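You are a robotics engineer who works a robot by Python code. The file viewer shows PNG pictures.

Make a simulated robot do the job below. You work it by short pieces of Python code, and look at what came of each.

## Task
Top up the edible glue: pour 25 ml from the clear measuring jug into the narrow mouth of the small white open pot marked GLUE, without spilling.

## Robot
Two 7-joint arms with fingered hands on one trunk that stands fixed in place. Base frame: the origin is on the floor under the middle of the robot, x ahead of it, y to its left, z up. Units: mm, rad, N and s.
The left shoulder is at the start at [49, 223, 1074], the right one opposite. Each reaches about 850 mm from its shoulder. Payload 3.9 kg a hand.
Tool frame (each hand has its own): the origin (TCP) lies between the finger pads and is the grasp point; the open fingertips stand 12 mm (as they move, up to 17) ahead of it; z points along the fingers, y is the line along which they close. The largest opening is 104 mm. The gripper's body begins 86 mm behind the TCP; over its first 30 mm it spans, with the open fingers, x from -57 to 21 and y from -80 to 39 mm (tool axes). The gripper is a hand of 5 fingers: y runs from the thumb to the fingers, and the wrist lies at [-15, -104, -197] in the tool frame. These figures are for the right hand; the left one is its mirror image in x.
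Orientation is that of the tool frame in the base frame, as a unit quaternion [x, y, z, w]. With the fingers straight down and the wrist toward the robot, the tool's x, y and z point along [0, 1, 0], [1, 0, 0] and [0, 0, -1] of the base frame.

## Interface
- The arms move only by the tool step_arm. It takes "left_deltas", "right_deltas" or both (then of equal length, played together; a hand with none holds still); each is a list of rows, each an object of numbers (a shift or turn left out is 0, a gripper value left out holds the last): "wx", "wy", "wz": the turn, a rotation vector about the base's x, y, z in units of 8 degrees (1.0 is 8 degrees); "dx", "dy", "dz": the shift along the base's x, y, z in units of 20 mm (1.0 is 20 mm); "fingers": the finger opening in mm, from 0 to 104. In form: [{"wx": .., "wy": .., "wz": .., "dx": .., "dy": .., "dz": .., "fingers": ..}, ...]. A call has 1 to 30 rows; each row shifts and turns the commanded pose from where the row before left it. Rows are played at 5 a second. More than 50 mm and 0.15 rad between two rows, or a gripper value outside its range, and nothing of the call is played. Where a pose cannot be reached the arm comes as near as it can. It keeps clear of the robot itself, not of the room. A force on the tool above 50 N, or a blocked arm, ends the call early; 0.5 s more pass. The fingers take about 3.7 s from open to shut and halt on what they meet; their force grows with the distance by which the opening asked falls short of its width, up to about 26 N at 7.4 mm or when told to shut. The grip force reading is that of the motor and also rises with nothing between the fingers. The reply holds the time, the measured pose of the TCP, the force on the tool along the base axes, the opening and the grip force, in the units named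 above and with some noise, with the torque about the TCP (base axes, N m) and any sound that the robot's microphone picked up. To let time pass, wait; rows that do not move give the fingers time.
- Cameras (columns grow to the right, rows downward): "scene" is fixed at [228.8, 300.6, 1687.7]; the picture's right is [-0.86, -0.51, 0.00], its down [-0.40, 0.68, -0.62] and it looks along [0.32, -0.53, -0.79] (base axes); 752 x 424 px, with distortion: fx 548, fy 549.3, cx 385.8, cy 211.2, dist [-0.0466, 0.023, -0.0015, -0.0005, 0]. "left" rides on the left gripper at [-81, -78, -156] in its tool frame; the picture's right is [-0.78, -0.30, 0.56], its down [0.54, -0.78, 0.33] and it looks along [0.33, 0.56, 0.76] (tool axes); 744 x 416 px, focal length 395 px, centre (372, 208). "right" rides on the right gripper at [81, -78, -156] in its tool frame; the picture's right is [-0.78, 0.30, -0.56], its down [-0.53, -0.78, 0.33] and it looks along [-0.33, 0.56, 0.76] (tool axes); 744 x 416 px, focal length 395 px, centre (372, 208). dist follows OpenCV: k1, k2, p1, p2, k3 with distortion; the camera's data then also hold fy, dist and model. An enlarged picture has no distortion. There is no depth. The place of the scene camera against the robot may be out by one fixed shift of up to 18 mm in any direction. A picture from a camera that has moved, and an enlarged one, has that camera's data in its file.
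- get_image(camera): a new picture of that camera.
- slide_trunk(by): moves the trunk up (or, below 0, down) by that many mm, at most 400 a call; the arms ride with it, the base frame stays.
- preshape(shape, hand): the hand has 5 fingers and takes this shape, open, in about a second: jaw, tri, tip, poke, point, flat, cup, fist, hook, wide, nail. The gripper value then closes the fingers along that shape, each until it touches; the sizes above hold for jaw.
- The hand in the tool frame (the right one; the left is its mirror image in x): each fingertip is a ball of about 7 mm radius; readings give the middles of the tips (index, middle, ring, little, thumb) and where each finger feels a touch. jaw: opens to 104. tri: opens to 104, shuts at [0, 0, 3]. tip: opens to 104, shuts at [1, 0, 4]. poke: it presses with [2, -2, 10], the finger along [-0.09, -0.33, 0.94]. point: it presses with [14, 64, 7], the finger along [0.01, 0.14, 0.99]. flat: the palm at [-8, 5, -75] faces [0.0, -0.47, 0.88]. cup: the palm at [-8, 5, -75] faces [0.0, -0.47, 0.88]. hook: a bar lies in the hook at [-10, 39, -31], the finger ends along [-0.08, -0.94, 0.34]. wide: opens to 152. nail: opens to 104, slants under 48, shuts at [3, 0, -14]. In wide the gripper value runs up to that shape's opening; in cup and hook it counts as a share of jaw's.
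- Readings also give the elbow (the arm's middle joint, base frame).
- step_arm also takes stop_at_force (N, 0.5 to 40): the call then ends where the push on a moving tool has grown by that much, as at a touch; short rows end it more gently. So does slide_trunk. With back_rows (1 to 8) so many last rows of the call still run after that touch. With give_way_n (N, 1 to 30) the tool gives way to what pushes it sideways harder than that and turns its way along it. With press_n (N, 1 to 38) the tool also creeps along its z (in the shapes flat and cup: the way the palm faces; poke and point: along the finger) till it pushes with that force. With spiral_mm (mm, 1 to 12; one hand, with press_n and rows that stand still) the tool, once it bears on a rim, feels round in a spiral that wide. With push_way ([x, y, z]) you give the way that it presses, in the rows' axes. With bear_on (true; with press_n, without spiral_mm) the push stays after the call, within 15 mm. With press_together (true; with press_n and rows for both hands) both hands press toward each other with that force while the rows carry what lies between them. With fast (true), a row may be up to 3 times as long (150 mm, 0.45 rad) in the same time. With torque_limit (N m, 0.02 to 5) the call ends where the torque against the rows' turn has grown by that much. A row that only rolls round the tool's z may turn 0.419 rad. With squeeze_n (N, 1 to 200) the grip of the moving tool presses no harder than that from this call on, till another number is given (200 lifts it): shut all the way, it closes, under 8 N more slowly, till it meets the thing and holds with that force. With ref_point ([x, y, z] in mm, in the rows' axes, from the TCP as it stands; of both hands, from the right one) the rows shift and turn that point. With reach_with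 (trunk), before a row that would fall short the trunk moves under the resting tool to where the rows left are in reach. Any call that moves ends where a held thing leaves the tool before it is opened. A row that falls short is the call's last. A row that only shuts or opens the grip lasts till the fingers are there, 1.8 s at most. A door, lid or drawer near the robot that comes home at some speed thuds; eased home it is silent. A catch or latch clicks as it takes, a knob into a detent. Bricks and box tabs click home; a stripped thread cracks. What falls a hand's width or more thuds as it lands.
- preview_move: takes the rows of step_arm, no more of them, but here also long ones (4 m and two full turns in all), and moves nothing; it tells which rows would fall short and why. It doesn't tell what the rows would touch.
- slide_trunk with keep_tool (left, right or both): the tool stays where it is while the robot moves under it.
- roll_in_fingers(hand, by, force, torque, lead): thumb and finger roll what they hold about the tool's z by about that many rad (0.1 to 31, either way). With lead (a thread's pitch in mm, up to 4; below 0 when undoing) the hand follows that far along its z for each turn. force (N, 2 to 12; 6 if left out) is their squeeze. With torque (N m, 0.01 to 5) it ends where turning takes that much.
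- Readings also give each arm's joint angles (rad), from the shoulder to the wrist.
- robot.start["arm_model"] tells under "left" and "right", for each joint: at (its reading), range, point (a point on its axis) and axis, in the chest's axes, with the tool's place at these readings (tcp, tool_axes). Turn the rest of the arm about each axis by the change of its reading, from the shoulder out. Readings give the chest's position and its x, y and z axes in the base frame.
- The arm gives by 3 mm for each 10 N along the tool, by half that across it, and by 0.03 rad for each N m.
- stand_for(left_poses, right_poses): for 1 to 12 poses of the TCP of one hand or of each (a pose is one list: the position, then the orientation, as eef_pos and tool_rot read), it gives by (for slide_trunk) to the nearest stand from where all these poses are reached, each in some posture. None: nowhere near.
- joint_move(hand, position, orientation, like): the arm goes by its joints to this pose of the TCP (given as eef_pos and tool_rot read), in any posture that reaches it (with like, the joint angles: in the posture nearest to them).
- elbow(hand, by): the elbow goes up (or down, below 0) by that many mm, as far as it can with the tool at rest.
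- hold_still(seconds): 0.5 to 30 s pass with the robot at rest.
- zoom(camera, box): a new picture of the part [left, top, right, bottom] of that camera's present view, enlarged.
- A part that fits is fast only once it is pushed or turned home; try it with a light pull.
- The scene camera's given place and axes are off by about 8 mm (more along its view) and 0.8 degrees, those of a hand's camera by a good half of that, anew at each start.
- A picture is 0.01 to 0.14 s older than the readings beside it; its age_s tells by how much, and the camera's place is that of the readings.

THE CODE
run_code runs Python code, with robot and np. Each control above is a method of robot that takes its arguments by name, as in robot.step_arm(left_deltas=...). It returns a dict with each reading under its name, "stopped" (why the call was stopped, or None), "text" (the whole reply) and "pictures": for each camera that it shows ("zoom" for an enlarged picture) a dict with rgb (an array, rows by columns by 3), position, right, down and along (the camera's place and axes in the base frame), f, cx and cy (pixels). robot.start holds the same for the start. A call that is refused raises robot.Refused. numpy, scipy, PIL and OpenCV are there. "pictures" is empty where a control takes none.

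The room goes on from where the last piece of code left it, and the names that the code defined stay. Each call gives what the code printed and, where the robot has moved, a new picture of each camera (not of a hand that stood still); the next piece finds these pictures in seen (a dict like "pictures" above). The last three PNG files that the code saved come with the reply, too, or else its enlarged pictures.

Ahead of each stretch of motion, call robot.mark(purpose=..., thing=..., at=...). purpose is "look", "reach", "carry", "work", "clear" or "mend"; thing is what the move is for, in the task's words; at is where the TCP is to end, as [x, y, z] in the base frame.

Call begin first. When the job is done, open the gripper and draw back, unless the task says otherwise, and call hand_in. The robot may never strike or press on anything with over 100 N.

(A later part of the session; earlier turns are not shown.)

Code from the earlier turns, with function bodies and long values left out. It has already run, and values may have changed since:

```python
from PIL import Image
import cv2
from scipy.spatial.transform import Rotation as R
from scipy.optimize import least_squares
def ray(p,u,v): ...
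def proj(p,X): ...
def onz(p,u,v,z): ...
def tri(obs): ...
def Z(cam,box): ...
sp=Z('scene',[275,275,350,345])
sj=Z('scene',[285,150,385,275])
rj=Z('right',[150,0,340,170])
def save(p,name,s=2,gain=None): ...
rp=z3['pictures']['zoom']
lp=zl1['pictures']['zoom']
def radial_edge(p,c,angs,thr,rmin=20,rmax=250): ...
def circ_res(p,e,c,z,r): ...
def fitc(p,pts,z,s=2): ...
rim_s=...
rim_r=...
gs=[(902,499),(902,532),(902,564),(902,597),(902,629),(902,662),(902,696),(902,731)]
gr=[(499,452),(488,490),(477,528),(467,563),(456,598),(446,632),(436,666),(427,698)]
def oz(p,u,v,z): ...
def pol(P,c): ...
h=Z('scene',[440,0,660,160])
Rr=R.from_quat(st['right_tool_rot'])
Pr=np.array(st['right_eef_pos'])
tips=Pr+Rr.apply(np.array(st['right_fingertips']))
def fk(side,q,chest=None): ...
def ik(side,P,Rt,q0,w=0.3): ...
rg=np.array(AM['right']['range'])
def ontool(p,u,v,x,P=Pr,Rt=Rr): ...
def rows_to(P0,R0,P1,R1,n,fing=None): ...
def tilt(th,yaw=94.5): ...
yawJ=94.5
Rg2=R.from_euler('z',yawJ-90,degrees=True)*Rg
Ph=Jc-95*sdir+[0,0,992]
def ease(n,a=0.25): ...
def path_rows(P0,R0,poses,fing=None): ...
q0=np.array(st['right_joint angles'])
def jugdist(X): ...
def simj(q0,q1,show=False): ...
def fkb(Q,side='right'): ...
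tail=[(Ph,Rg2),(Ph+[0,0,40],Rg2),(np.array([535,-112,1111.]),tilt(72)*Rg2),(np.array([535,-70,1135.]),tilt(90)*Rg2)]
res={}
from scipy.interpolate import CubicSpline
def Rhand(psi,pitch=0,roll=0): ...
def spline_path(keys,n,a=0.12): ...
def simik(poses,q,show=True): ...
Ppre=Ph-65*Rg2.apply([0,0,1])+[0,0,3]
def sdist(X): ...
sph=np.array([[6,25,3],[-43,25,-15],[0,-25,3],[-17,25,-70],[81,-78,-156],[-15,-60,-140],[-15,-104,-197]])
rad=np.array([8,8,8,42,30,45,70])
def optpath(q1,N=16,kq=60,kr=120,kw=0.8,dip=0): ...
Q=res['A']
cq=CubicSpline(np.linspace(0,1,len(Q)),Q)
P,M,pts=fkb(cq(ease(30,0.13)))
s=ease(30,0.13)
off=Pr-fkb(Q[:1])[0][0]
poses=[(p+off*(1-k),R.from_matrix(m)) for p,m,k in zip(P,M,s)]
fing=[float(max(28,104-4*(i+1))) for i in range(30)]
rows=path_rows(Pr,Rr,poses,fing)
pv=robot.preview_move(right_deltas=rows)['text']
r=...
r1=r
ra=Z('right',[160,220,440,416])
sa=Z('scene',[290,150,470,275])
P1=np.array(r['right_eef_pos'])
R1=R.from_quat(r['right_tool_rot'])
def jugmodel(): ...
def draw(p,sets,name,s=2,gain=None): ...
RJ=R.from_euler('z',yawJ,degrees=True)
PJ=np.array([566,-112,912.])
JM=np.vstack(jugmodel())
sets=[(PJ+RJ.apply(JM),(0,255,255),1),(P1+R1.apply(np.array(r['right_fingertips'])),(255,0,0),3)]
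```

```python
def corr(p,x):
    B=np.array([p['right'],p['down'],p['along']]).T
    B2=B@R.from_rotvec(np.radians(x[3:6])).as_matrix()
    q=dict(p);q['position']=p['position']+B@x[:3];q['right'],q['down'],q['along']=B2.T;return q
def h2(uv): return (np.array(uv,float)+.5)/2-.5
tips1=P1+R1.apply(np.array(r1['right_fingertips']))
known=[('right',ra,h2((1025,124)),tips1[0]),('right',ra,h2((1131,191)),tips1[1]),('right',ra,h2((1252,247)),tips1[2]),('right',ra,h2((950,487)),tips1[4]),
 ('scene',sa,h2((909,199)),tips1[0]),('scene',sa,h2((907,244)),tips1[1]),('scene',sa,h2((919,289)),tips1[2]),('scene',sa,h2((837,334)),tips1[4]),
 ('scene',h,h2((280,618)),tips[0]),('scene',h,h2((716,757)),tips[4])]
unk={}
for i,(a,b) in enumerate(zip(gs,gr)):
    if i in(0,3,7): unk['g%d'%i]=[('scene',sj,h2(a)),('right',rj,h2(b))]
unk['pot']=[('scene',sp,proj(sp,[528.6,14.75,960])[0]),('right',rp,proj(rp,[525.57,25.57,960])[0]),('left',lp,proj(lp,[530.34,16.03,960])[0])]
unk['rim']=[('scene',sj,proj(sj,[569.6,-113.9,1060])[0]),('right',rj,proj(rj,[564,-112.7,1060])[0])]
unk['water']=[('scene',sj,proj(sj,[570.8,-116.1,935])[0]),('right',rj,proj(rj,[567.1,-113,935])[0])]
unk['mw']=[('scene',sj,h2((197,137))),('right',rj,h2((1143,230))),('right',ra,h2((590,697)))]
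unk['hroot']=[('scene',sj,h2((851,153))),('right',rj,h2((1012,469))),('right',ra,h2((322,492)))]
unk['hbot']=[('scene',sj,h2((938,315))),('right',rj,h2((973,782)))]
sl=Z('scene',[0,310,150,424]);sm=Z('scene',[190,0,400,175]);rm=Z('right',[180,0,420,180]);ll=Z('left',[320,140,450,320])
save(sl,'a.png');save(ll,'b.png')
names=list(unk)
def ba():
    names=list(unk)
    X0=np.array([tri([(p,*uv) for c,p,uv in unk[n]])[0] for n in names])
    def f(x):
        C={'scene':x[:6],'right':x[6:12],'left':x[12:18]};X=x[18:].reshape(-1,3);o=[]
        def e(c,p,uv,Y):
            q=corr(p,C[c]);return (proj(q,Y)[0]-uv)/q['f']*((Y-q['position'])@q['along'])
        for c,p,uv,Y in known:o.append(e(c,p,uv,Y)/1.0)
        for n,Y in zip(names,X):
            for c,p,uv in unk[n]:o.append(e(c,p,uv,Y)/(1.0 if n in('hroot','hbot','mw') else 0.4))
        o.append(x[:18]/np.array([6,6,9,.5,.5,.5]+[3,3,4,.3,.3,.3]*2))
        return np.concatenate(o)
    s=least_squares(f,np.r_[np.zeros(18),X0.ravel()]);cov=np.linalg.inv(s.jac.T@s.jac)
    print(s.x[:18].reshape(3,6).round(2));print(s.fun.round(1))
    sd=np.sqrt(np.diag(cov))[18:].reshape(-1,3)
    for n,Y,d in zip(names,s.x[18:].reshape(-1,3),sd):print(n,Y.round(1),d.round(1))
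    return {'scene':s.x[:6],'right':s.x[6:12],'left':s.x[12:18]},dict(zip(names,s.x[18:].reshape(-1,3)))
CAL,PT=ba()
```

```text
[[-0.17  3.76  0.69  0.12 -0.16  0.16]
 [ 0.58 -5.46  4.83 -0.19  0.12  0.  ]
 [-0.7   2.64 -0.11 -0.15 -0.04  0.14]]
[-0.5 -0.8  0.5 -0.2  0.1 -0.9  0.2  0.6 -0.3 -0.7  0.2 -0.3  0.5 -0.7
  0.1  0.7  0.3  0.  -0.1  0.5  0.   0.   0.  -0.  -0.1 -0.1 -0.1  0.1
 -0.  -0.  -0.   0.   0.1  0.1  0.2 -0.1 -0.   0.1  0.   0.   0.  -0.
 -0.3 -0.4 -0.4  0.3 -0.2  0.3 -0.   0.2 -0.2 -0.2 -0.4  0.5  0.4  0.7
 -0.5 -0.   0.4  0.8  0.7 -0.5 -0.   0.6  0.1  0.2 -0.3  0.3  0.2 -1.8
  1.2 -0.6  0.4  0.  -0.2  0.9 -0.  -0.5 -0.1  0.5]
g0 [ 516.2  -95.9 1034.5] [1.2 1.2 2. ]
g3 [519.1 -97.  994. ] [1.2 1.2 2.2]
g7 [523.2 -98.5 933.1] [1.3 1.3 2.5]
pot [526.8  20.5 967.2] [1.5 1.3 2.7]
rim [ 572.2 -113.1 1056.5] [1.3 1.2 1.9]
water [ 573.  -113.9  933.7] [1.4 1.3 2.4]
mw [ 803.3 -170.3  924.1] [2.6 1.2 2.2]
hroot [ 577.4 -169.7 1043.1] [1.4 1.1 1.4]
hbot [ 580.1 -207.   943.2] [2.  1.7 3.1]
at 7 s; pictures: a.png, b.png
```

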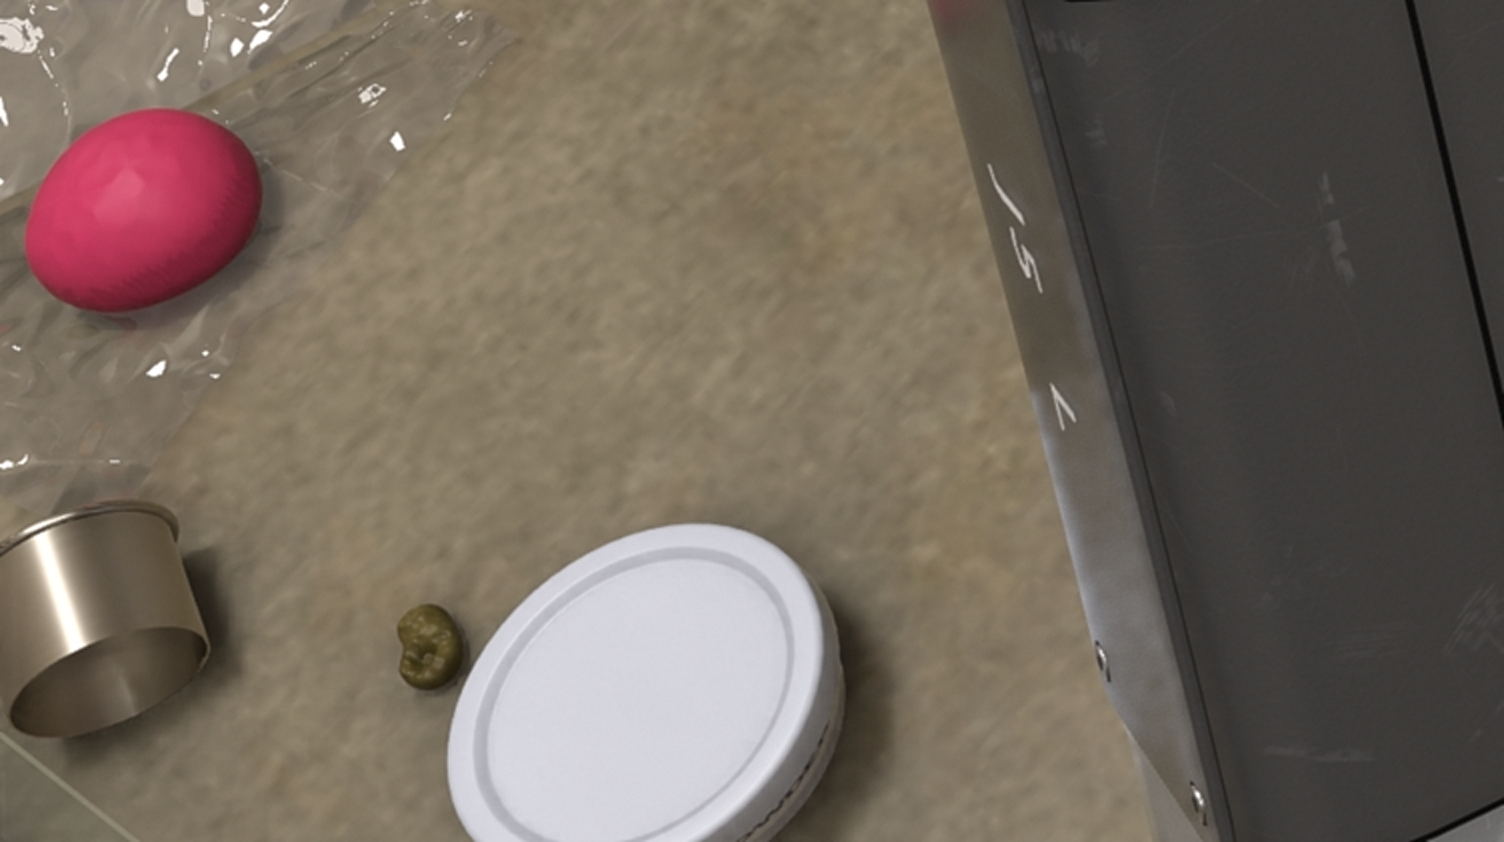

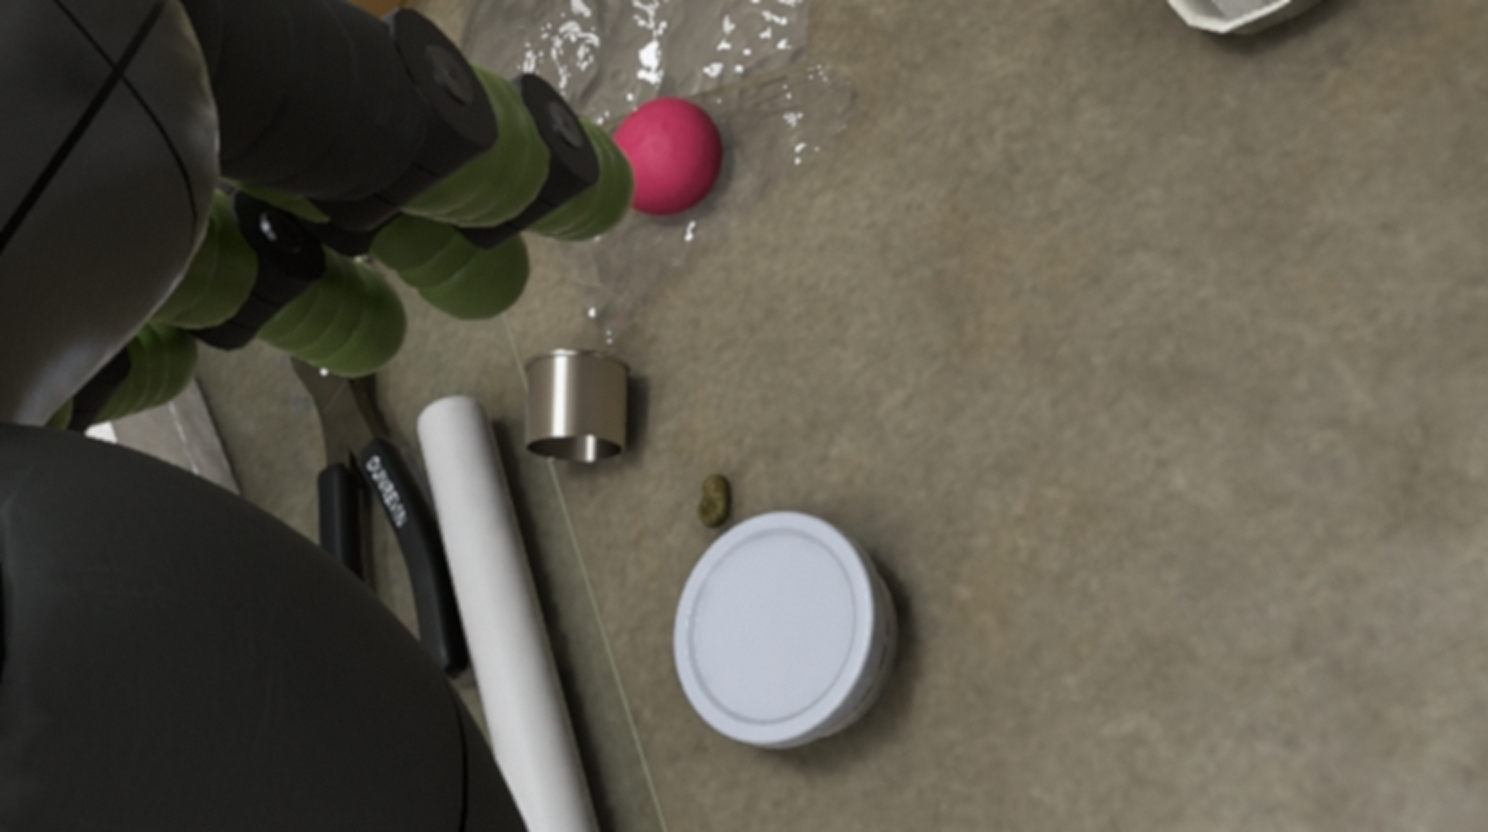

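```python
PL=np.array(r1['left_eef_pos']);RL=R.from_quat(r1['left_tool_rot']);tl=PL+RL.apply(np.array(r1['left_fingertips']))
known+=[('left',ll,h2((579,183)),tl[0]),('left',ll,h2((473,264)),tl[1]),('left',ll,h2((350,320)),tl[2])]
unk['ball']=[('scene',sl,h2((144,210))),('left',ll,h2((666,156)))]
unk['bean']=[('scene',sl,h2((430,646))),('left',ll,h2((714,501)))]
unk['lid']=[('scene',sl,h2((640,693))),('left',ll,h2((773,627)))]
CAL,PT=ba()
C=lambda p,c:corr(p,CAL[c])
sjc,rjc,rac,sac,spc,rpc=C(sj,'scene'),C(rj,'right'),C(ra,'right'),C(sa,'scene'),C(sp,'scene'),C(rp,'right')
for z in (910,915,920): print('potbase',z,fitc(spc,[(575,610),(610,660),(680,708),(760,722),(850,705),(930,650),(980,575)],z))
print('rim',fitc(sjc,rim_s,PT['rim'][2]),fitc(rjc,rim_r,PT['rim'][2]))
for z in (910,915,920): print('jugbase',z,fitc(sjc,[(600,740),(640,778),(700,803),(770,810),(850,795),(910,762)],z),fitc(rjc,[(380,680),(440,750),(520,797),(620,815),(700,800),(750,770)],z))
PJ=np.r_[PT['rim'][:2],PT['rim'][2]-148]
sets=[(PJ+RJ.apply(JM),(0,255,255),1),(tips1,(255,0,0),3)]
draw(rac,sets,'a.png',gain=(30,190));draw(sac,sets,'b.png',gain=(40,180));draw(rjc,sets,'c.png',gain=(40,160))
```

```text
[[-1.07  0.48  0.85 -0.07 -0.12  0.46]
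 [ 0.74 -5.23  6.29 -0.17  0.12  0.19]
 [ 3.6   1.37  5.76 -0.14  0.05  0.32]]
[-0.7 -0.8  0.4 -0.2  0.2 -0.9  0.1  0.9 -0.3 -0.7  0.2 -0.3  0.6 -0.7
  0.3  0.9  0.1  0.2 -0.1  0.3 -0.3  0.2  0.8 -0.5  0.1 -0.8  0.1  0.1
  0.1 -0.1 -0.1 -0.2 -0.1  0.1 -0.2 -0.2 -0.2  0.2  0.5  0.   0.4 -0.3
 -0.4  0.3  0.1  0.2  0.2 -0.1 -0.4 -0.5 -0.5  0.4 -0.2  0.4 -0.1  0.1
 -0.2 -0.5 -0.4  0.6  0.4  0.7 -0.6 -0.1  0.4  0.6  0.6 -0.4  0.5  0.5
 -0.4 -0.5 -0.7 -0.4  0.6  0.6 -0.1 -0.1  0.1  0.1 -0.2  0.1  0.1 -0.1
 -0.2  0.9  0.2 -1.7  1.6 -0.6  0.4  0.6  1.2  0.5  1.4 -0.5  0.2  1.1]
g0 [ 517.2  -96.7 1034.2] [1.1 1.1 1.9]
g3 [520.2 -97.7 993.6] [1.1 1.1 2.1]
g7 [524.5 -99.  932.5] [1.2 1.1 2.4]
pot [528.5  19.8 966.9] [1.2 1.1 2.5]
rim [ 573.  -114.  1056.3] [1.2 1.  1.8]
water [ 574.1 -114.6  933.2] [1.3 1.1 2.3]
mw [ 803.6 -171.3  924.4] [2.5 1.1 2.1]
hroot [ 577.9 -170.6 1042.8] [1.3 1.  1.3]
hbot [ 580.6 -207.6  942.9] [2.  1.6 3.1]
ball [895.7 281.6 929.1] [5.5 2.  6.2]
bean [772.6 312.6 923.7] [3.6 2.  5.1]
lid [714.1 298.2 947. ] [2.9 1.9 4.5]
potbase 910 (array([531.3,  17.6,  28. ]), np.float64(0.16))
potbase 915 (array([529.3,  19.4,  27.8]), np.float64(0.16))
potbase 920 (array([527.4,  21.2,  27.6]), np.float64(0.16))
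rim (array([ 573.1, -113.9,   58.3]), np.float64(0.4)) (array([ 572.9, -114. ,   57.9]), np.float64(0.61))
jugbase 910 (array([ 577.2, -119.3,   52.8]), np.float64(0.3)) (array([ 577.6, -113. ,   50.7]), np.float64(0.2))
jugbase 915 (array([ 574.9, -116.6,   52.4]), np.float64(0.3)) (array([ 574.4, -113.5,   50.1]), np.float64(0.2))
jugbase 920 (array([ 572.7, -113.9,   52.1]), np.float64(0.29)) (array([ 571.2, -113.9,   49.6]), np.float64(0.2))
at 7 s; pictures: a.png, b.png, c.png
```

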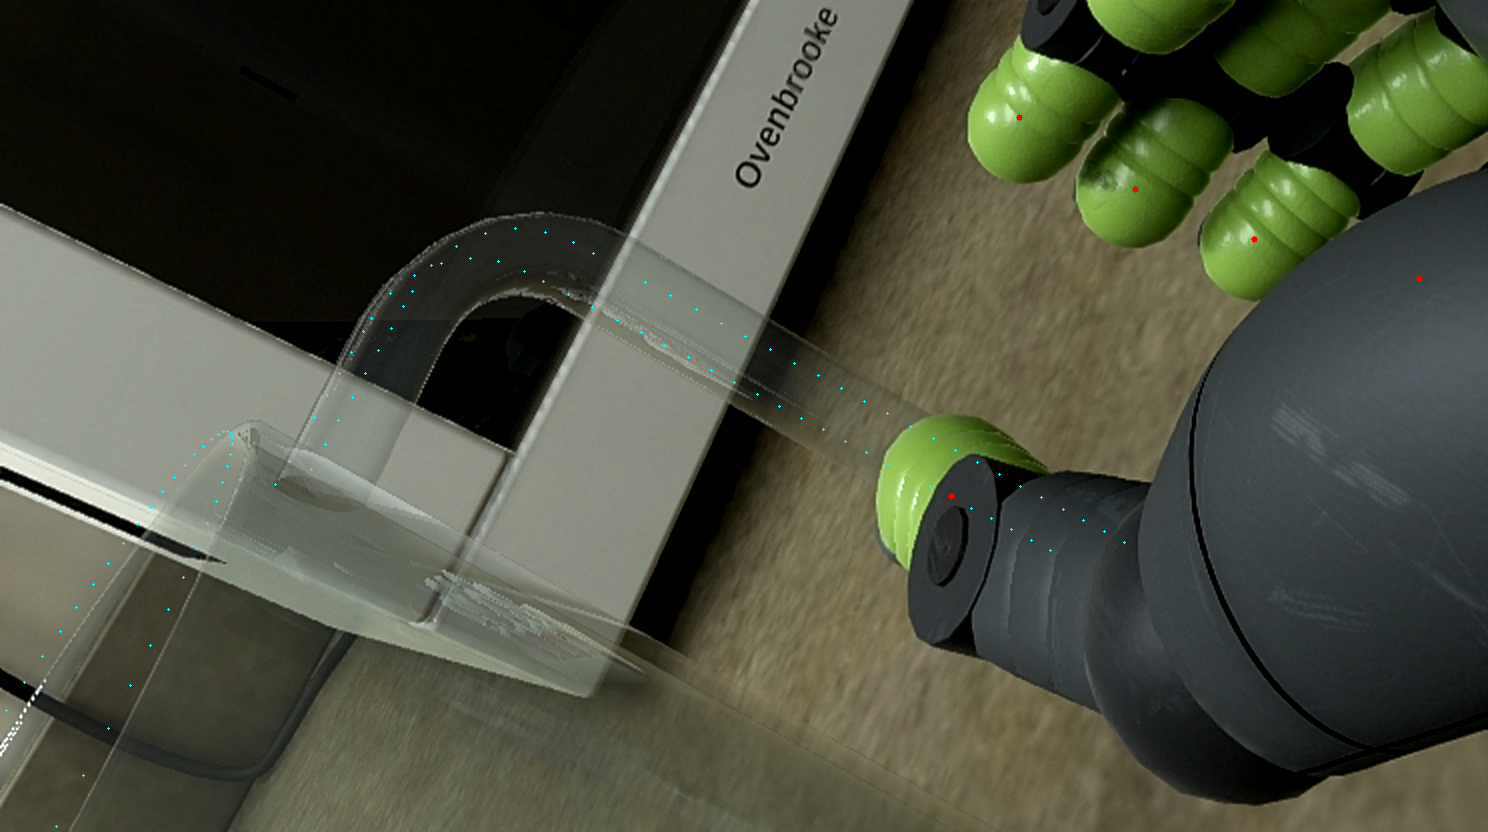

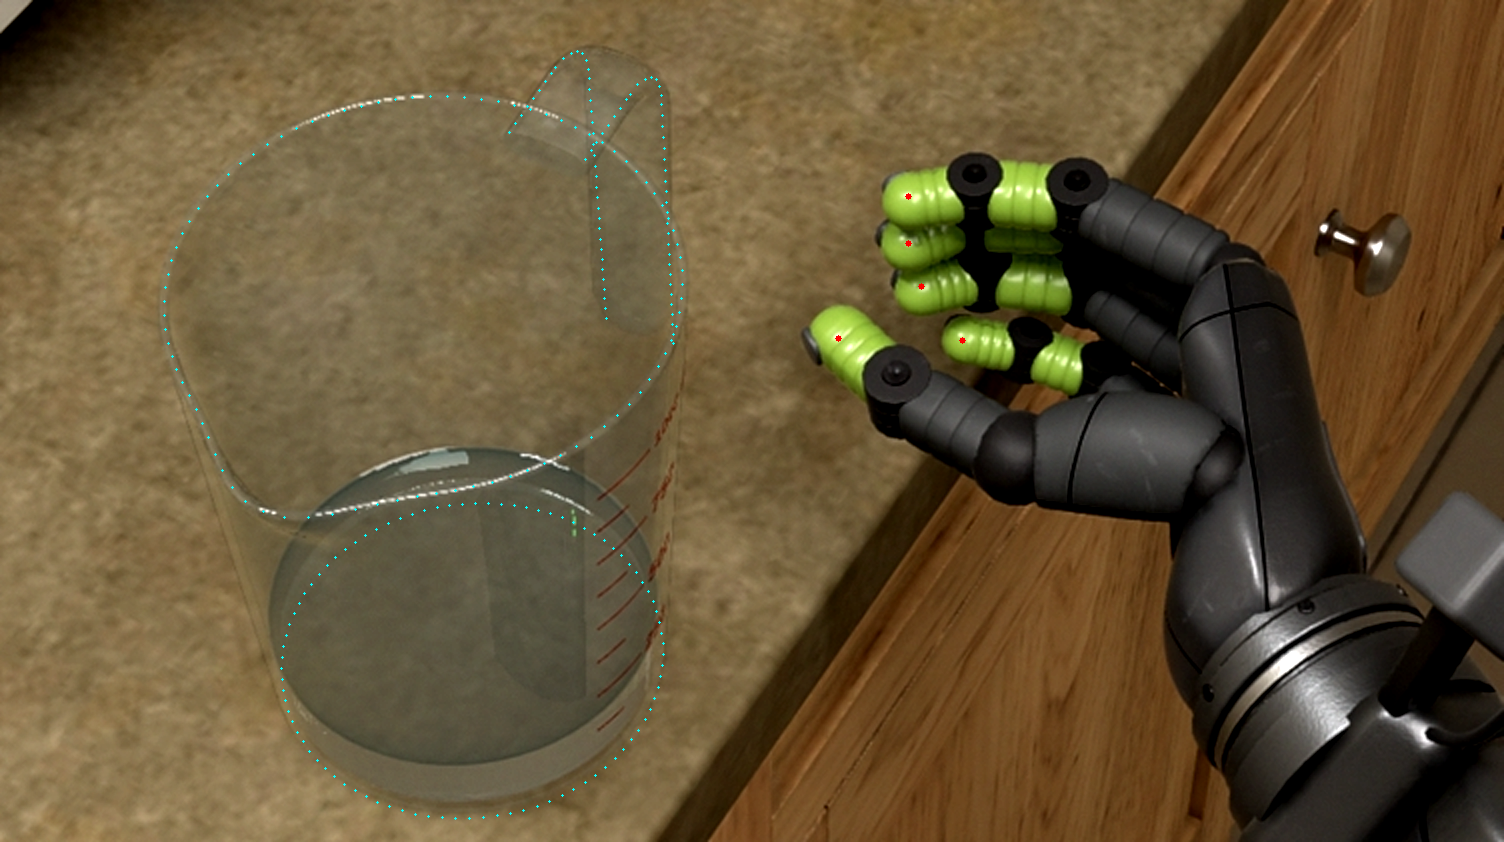

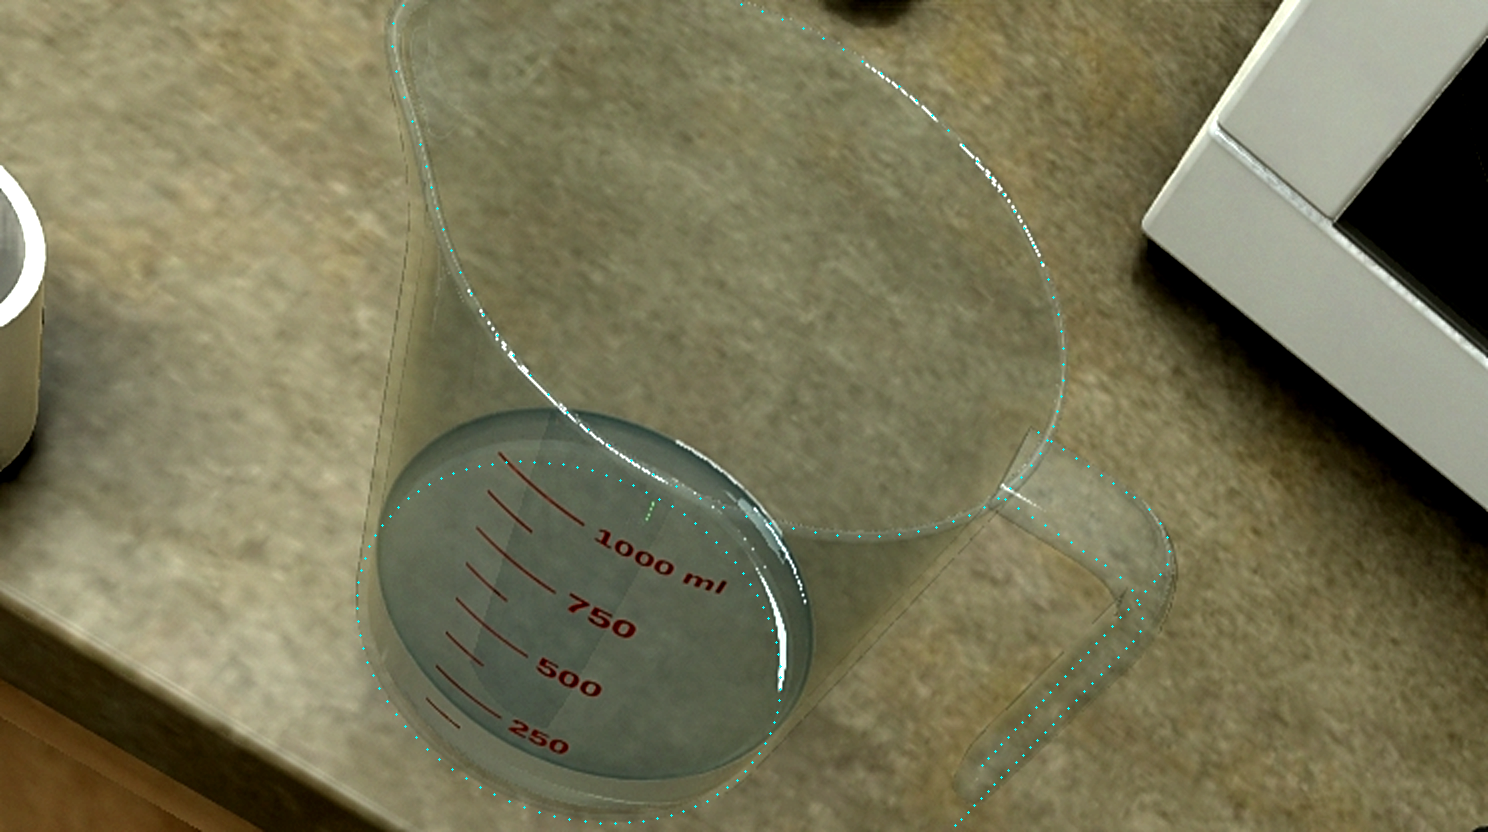

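```python
Pg=np.array([578.6,-208.3,993.]);cmdP,cmdR=Ppre.copy(),Rg2
def go(poses,fing=None,**kw):
    global cmdP,cmdR
    rows=path_rows(cmdP,cmdR,poses,fing)
    r=robot.step_arm(right_deltas=rows,**kw);cmdP,cmdR=np.array(poses[-1][0],float),poses[-1][1]
    print('\n'.join(l for l in r['text'].split('\n') if not l.startswith(('left','chest a','trunk'))));print('cmd',cmdP.round(1),cmdR.as_quat().round(3),'stopped',r['stopped'])
    return r
robot.mark(purpose='reach',thing='clear measuring jug',at=Pg.tolist())
r=go([(Ppre+(Pg-Ppre)*s,Rg2) for s in ease(7,.35)],[28,28,28,28,24,24,24])
def look(boxr=[230,180,510,380],boxs=[280,140,460,280]):
    a=C(Z('right',boxr),'right');b=C(Z('scene',boxs),'scene');return a,b
a,b=look()
P2=np.array(r['right_eef_pos']);R2=R.from_quat(r['right_tool_rot'])
sets=[(PJ+RJ.apply(JM),(0,255,255),1),(P2+R2.apply(np.array(r['right_fingertips'])),(255,0,0),3)]
draw(a,sets,'a.png',gain=(30,190));draw(b,sets,'b.png',gain=(40,180))
```

```text
time_s: 8.9
right_eef_pos: [577.9, -207.0, 995.4]
right_tool_rot: [0.706, 0.028, 0.707, -0.028]
right_wrist_force: [-0.7, -0.1, -0.2]
right_moment: [-0.01, 0.03, 0.01]
right_finger_gap: 22.6
right_grip_force: 0.0
right_shape: jaw
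right_fingertips: [[6.1, 17.5, 3.8], [-10.9, 19.5, 4.6], [-27.7, 20.6, 0.4], [-42.8, 21.8, -12.3], [0.4, -19.8, 2.7]]
right_joint angles: [0.717, 0.394, -0.723, 2.096, 2.353, 1.609, -0.592]
right_elbow: [228.7, -338.3, 825.7]
right joints allow a turn about the tool's z of: [1.396, -2.967]
chest position: [12.4, 0.0, 1078.1]
cmd [ 578.6 -208.3  993. ] [ 0.707  0.028  0.707 -0.028] stopped None
at 9 s; pictures: scene, right, a.png, b.png
```

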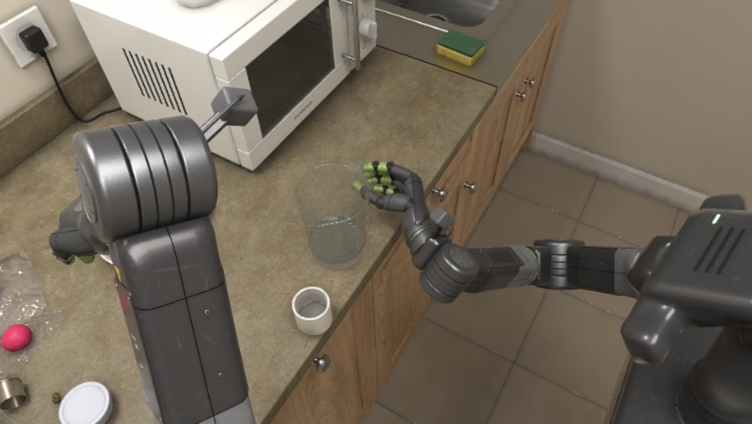

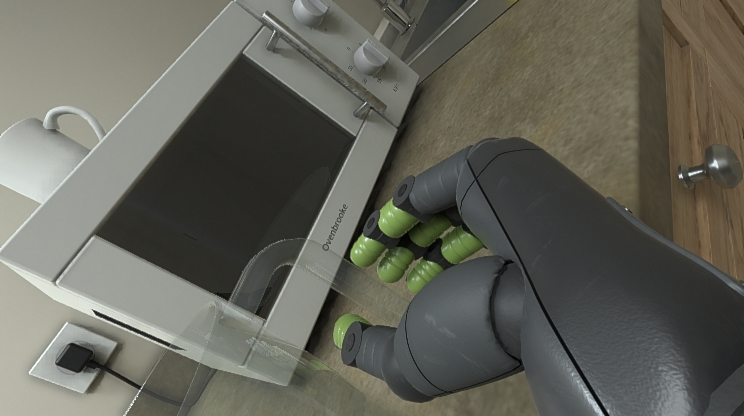

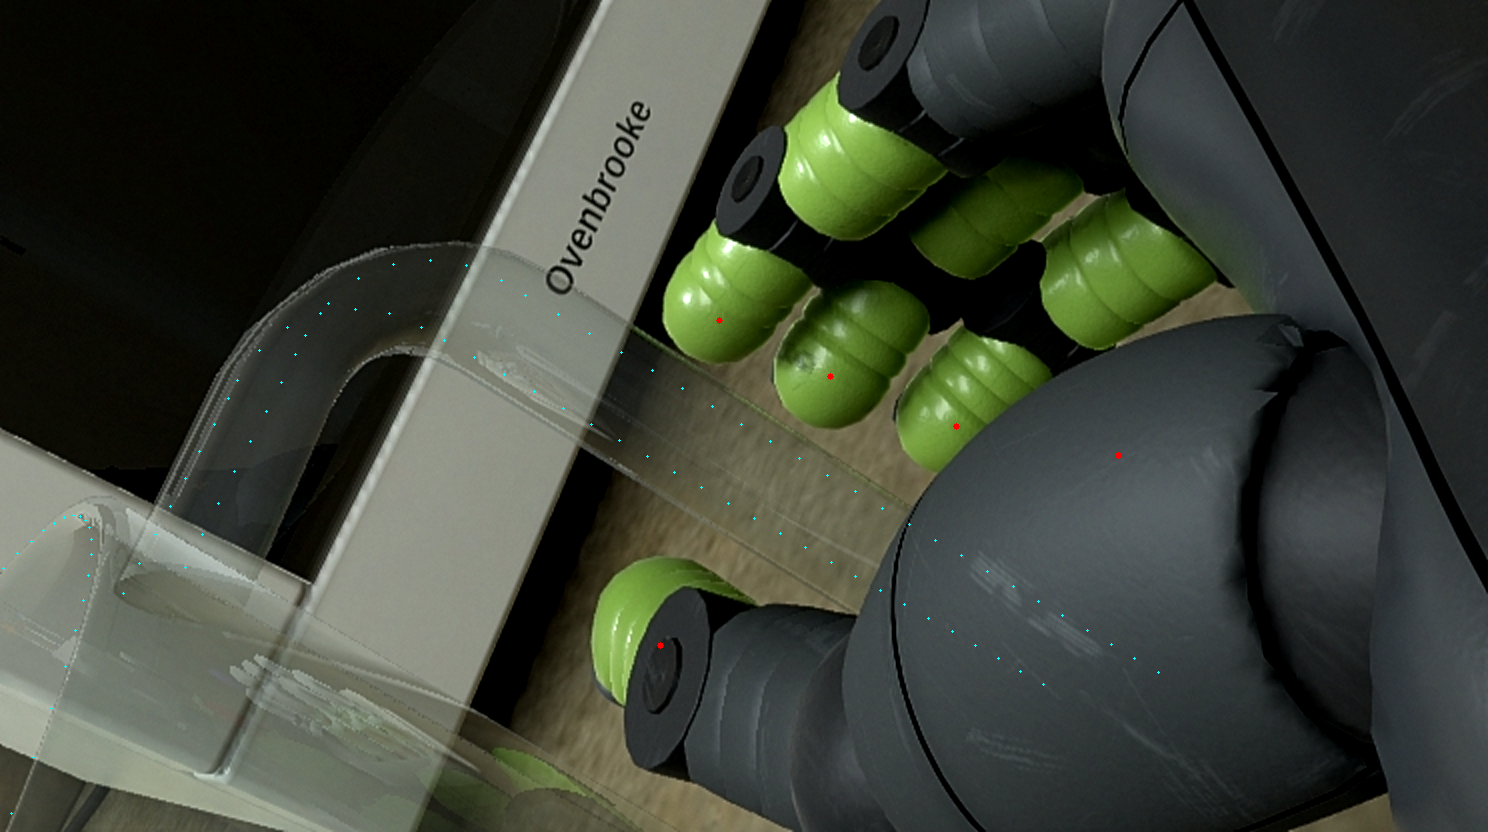

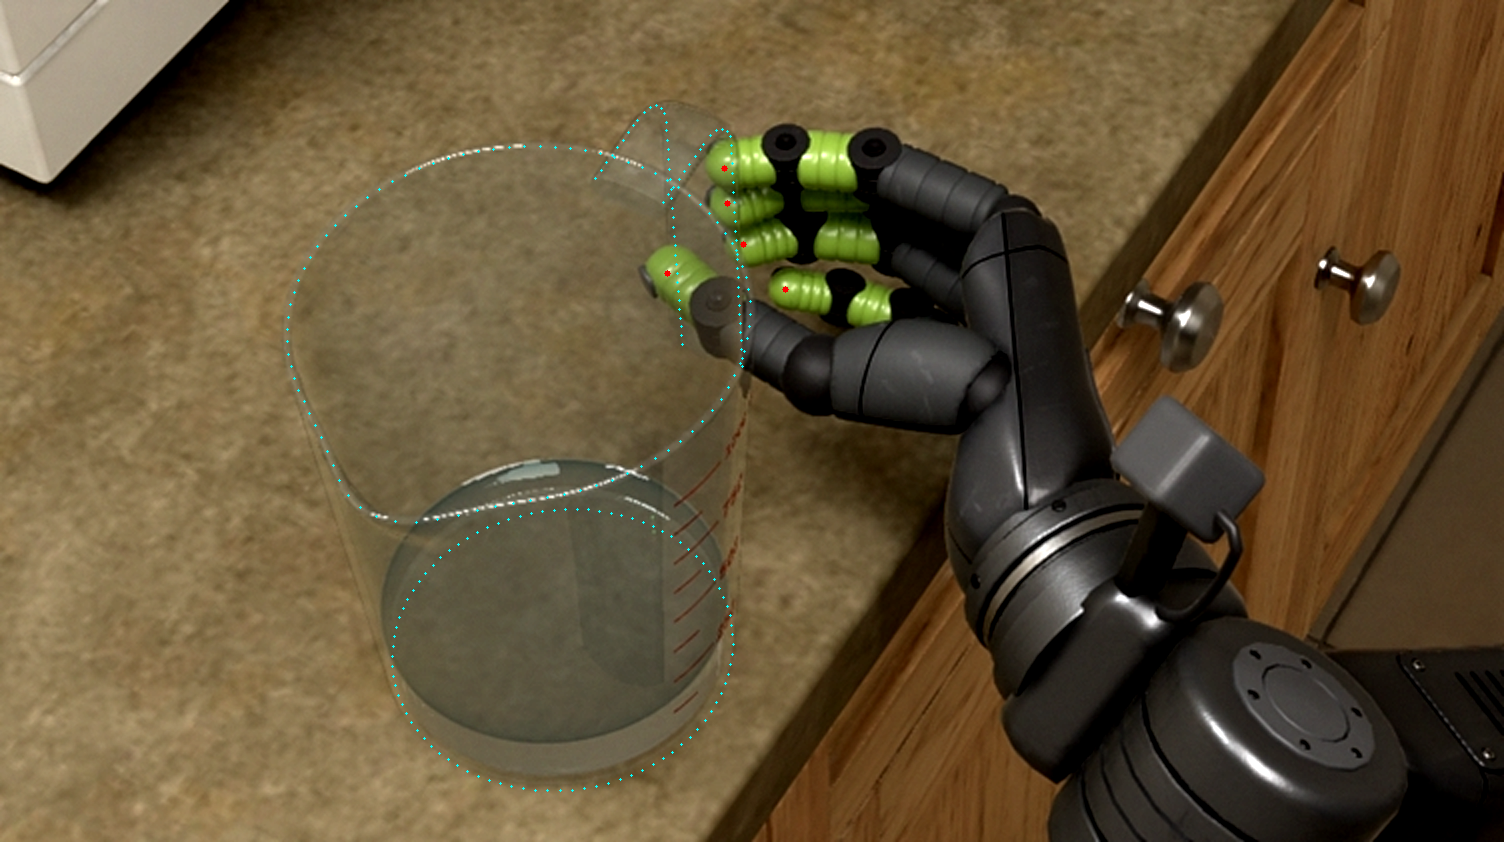

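```python
Pg=Pg+[0,-0.6,0]
r=go([(Pg,Rg2)]*4,0)
a,b=look()
P2=np.array(r['right_eef_pos']);R2=R.from_quat(r['right_tool_rot'])
sets=[(PJ+RJ.apply(JM),(0,255,255),1),(P2+R2.apply(np.array(r['right_fingertips'])),(255,0,0),3)]
draw(a,sets,'a.png',gain=(30,190));draw(b,sets,'b.png',gain=(40,180))
```

```text
time_s: 10.6
right_eef_pos: [577.8, -206.8, 994.1]
right_tool_rot: [0.707, 0.029, 0.706, -0.026]
right_wrist_force: [0.0, -1.1, 0.4]
right_mean force: [0.19, 0.57, 0.02]
right_moment: [-0.09, 0.01, -0.04]
right_finger_gap: 4.3
right_grip_force: 25.7
right_shape: jaw
right_fingertips: [[5.4, 10.3, 3.5], [-9.9, 10.0, 3.5], [-28.0, 8.7, 0.4], [-42.3, 6.8, -11.9], [0.4, -8.6, 2.7]]
right_touch: [[6.4, 6.3, 4.4], [-9.9, 5.3, 4.6], [-26.4, 4.5, 0.8], -, [-0.5, -3.6, 2.4]]
right_joint angles: [0.717, 0.396, -0.723, 2.096, 2.353, 1.609, -0.593]
right_elbow: [228.7, -338.3, 825.7]
right joints allow a turn about the tool's z of: [1.396, -2.967]
chest position: [12.6, 0.1, 1078.1]
cmd [ 578.6 -208.9  993. ] [ 0.707  0.028  0.707 -0.028] stopped None
at 11 s; pictures: scene, right, a.png, b.png
```

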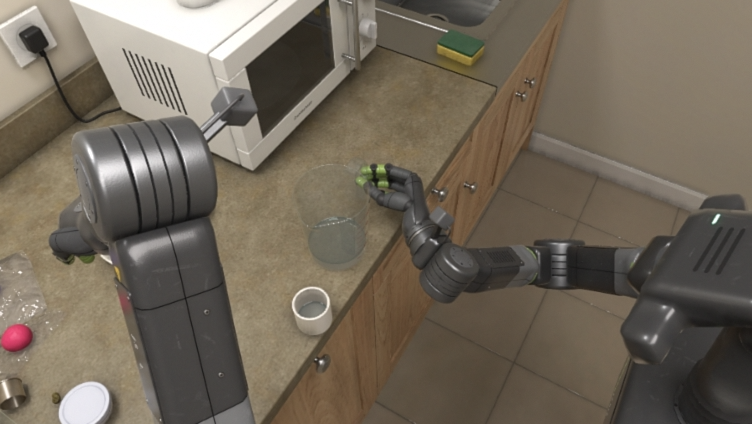

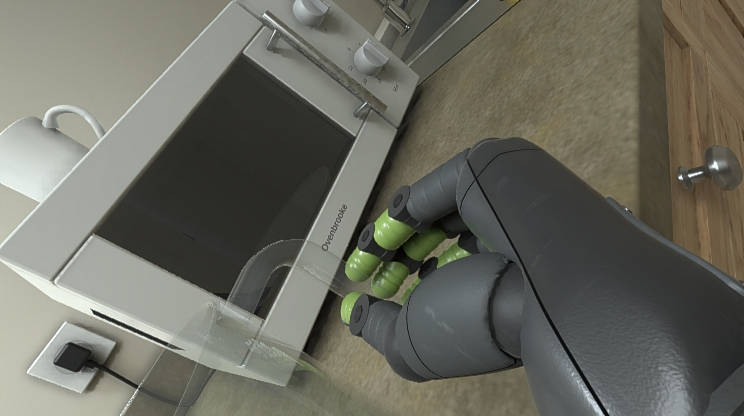

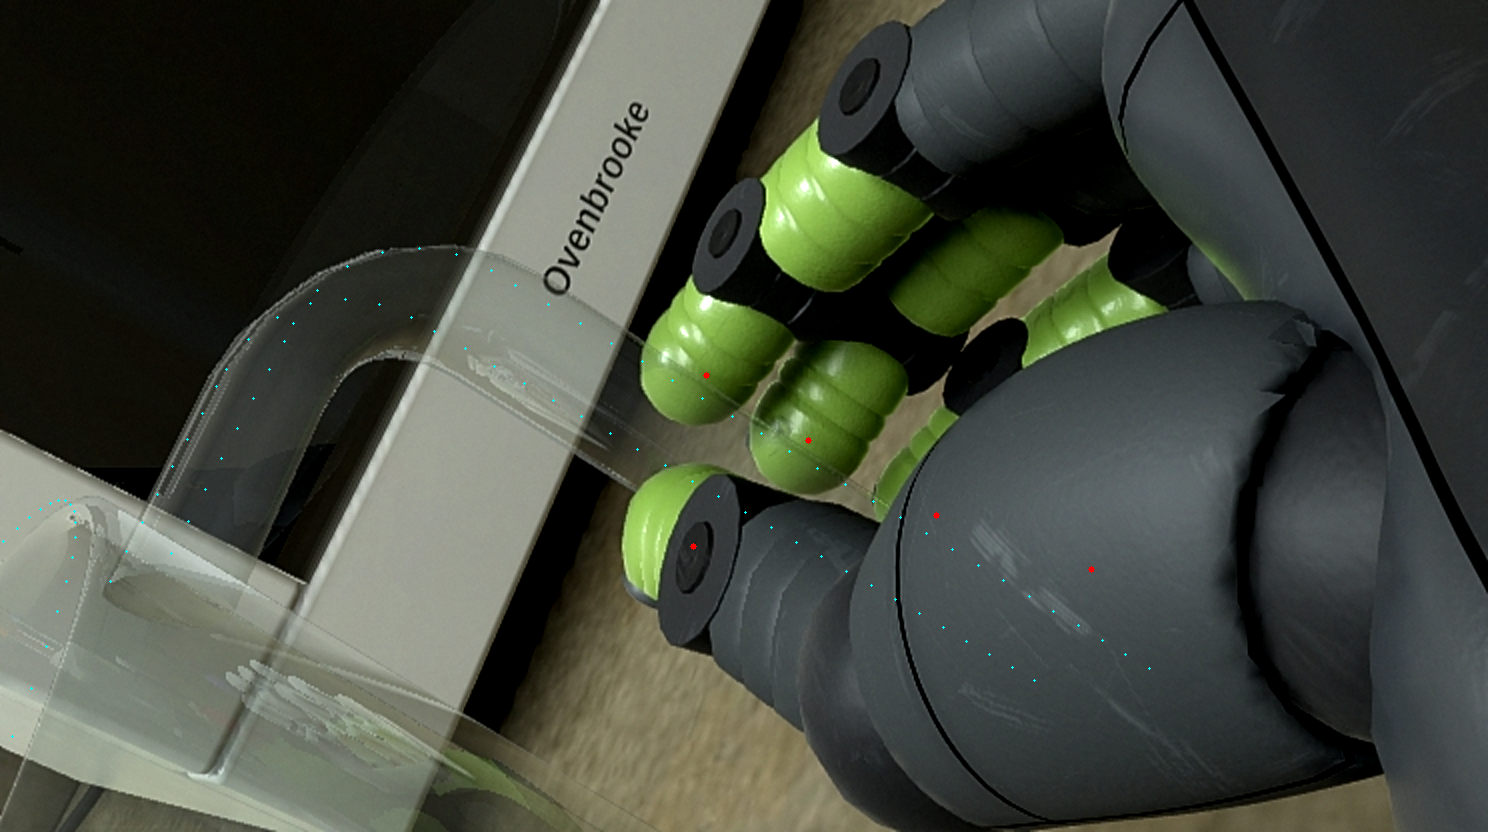

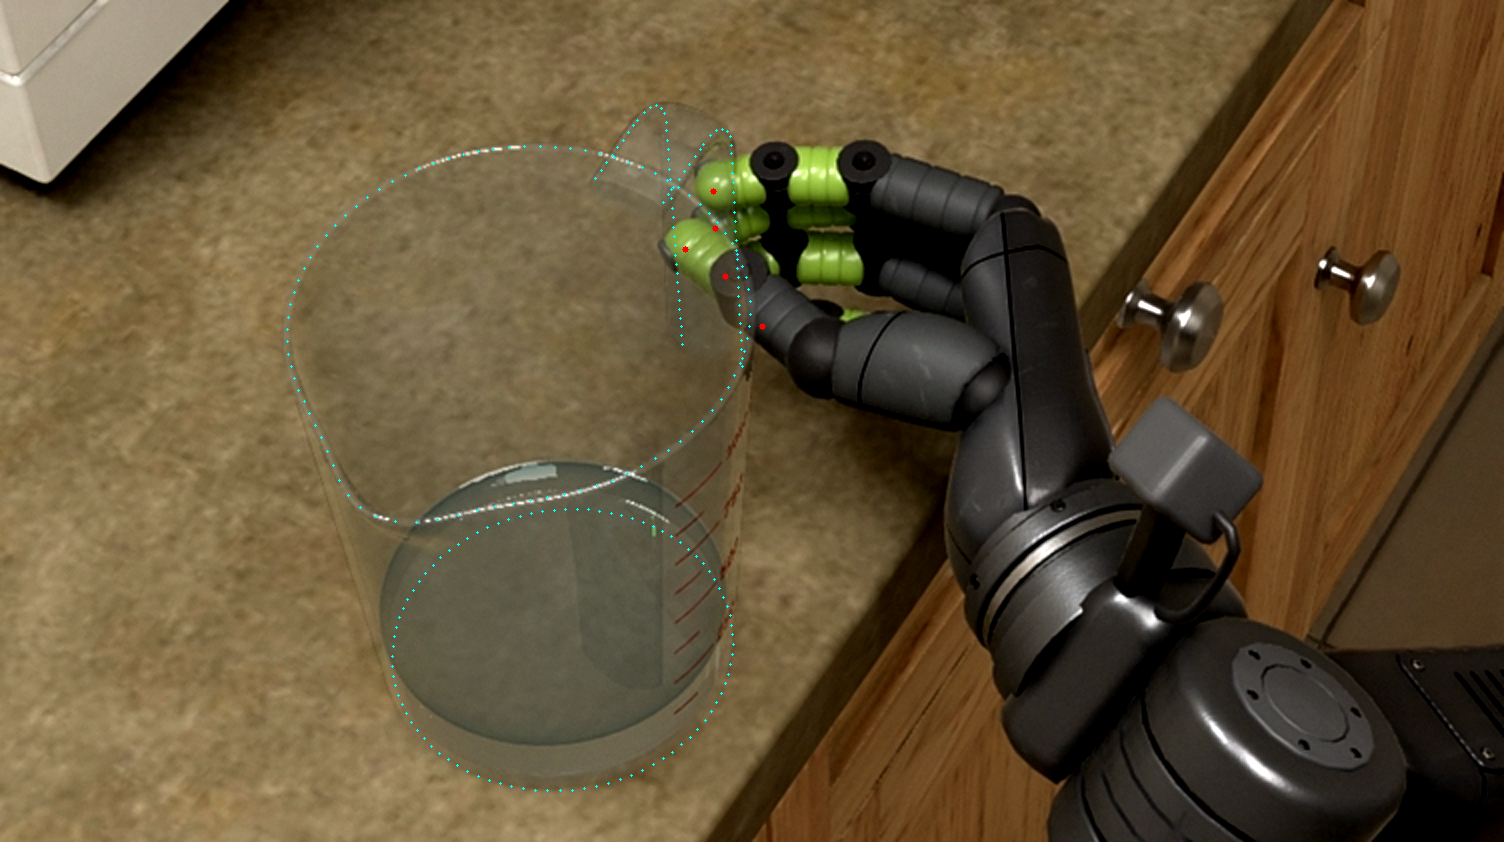

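```python
robot.mark(purpose='carry',thing='clear measuring jug',at=[545,-130,1095])
r=go([(Pg+np.array([0,0,30])*s,Rg2) for s in ease(8,.4)])
a,b=look()
P2=np.array(r['right_eef_pos']);R2=R.from_quat(r['right_tool_rot'])
sets=[(PJ+[0,0,30]+RJ.apply(JM),(0,255,255),1),(P2+R2.apply(np.array(r['right_fingertips'])),(255,0,0),3)]
draw(a,sets,'a.png',gain=(30,190));draw(b,sets,'b.png',gain=(40,180))
```

```text
time_s: 12.5
right_eef_pos: [576.6, -208.5, 1024.2]
right_tool_rot: [0.708, 0.028, 0.705, -0.028]
right_wrist_force: [0.0, 0.7, -2.4]
right_moment: [-0.28, -0.03, -0.02]
right_finger_gap: 3.0
right_grip_force: 26.3
right_shape: jaw
right_fingertips: [[8.4, 8.4, 2.9], [-9.9, 10.0, 3.5], [-27.1, 11.7, 1.1], [-42.3, 6.8, -11.9], [-1.2, -9.8, 3.4]]
right_touch: [[6.6, 3.7, 4.3], [-11.2, 6.4, 4.7], [-27.8, 7.8, 0.7], -, [-0.3, -4.1, 2.5]]
right_joint angles: [0.773, 0.372, -0.691, 2.124, 2.395, 1.646, -0.679]
right_elbow: [245.9, -330.9, 834.0]
right joints allow a turn about the tool's z of: [1.396, -3.142]
chest position: [12.6, 0.1, 1077.3]
cmd [ 578.6 -208.9 1023. ] [ 0.707  0.028  0.707 -0.028] stopped None
at 13 s; pictures: scene, right, a.png, b.png
```

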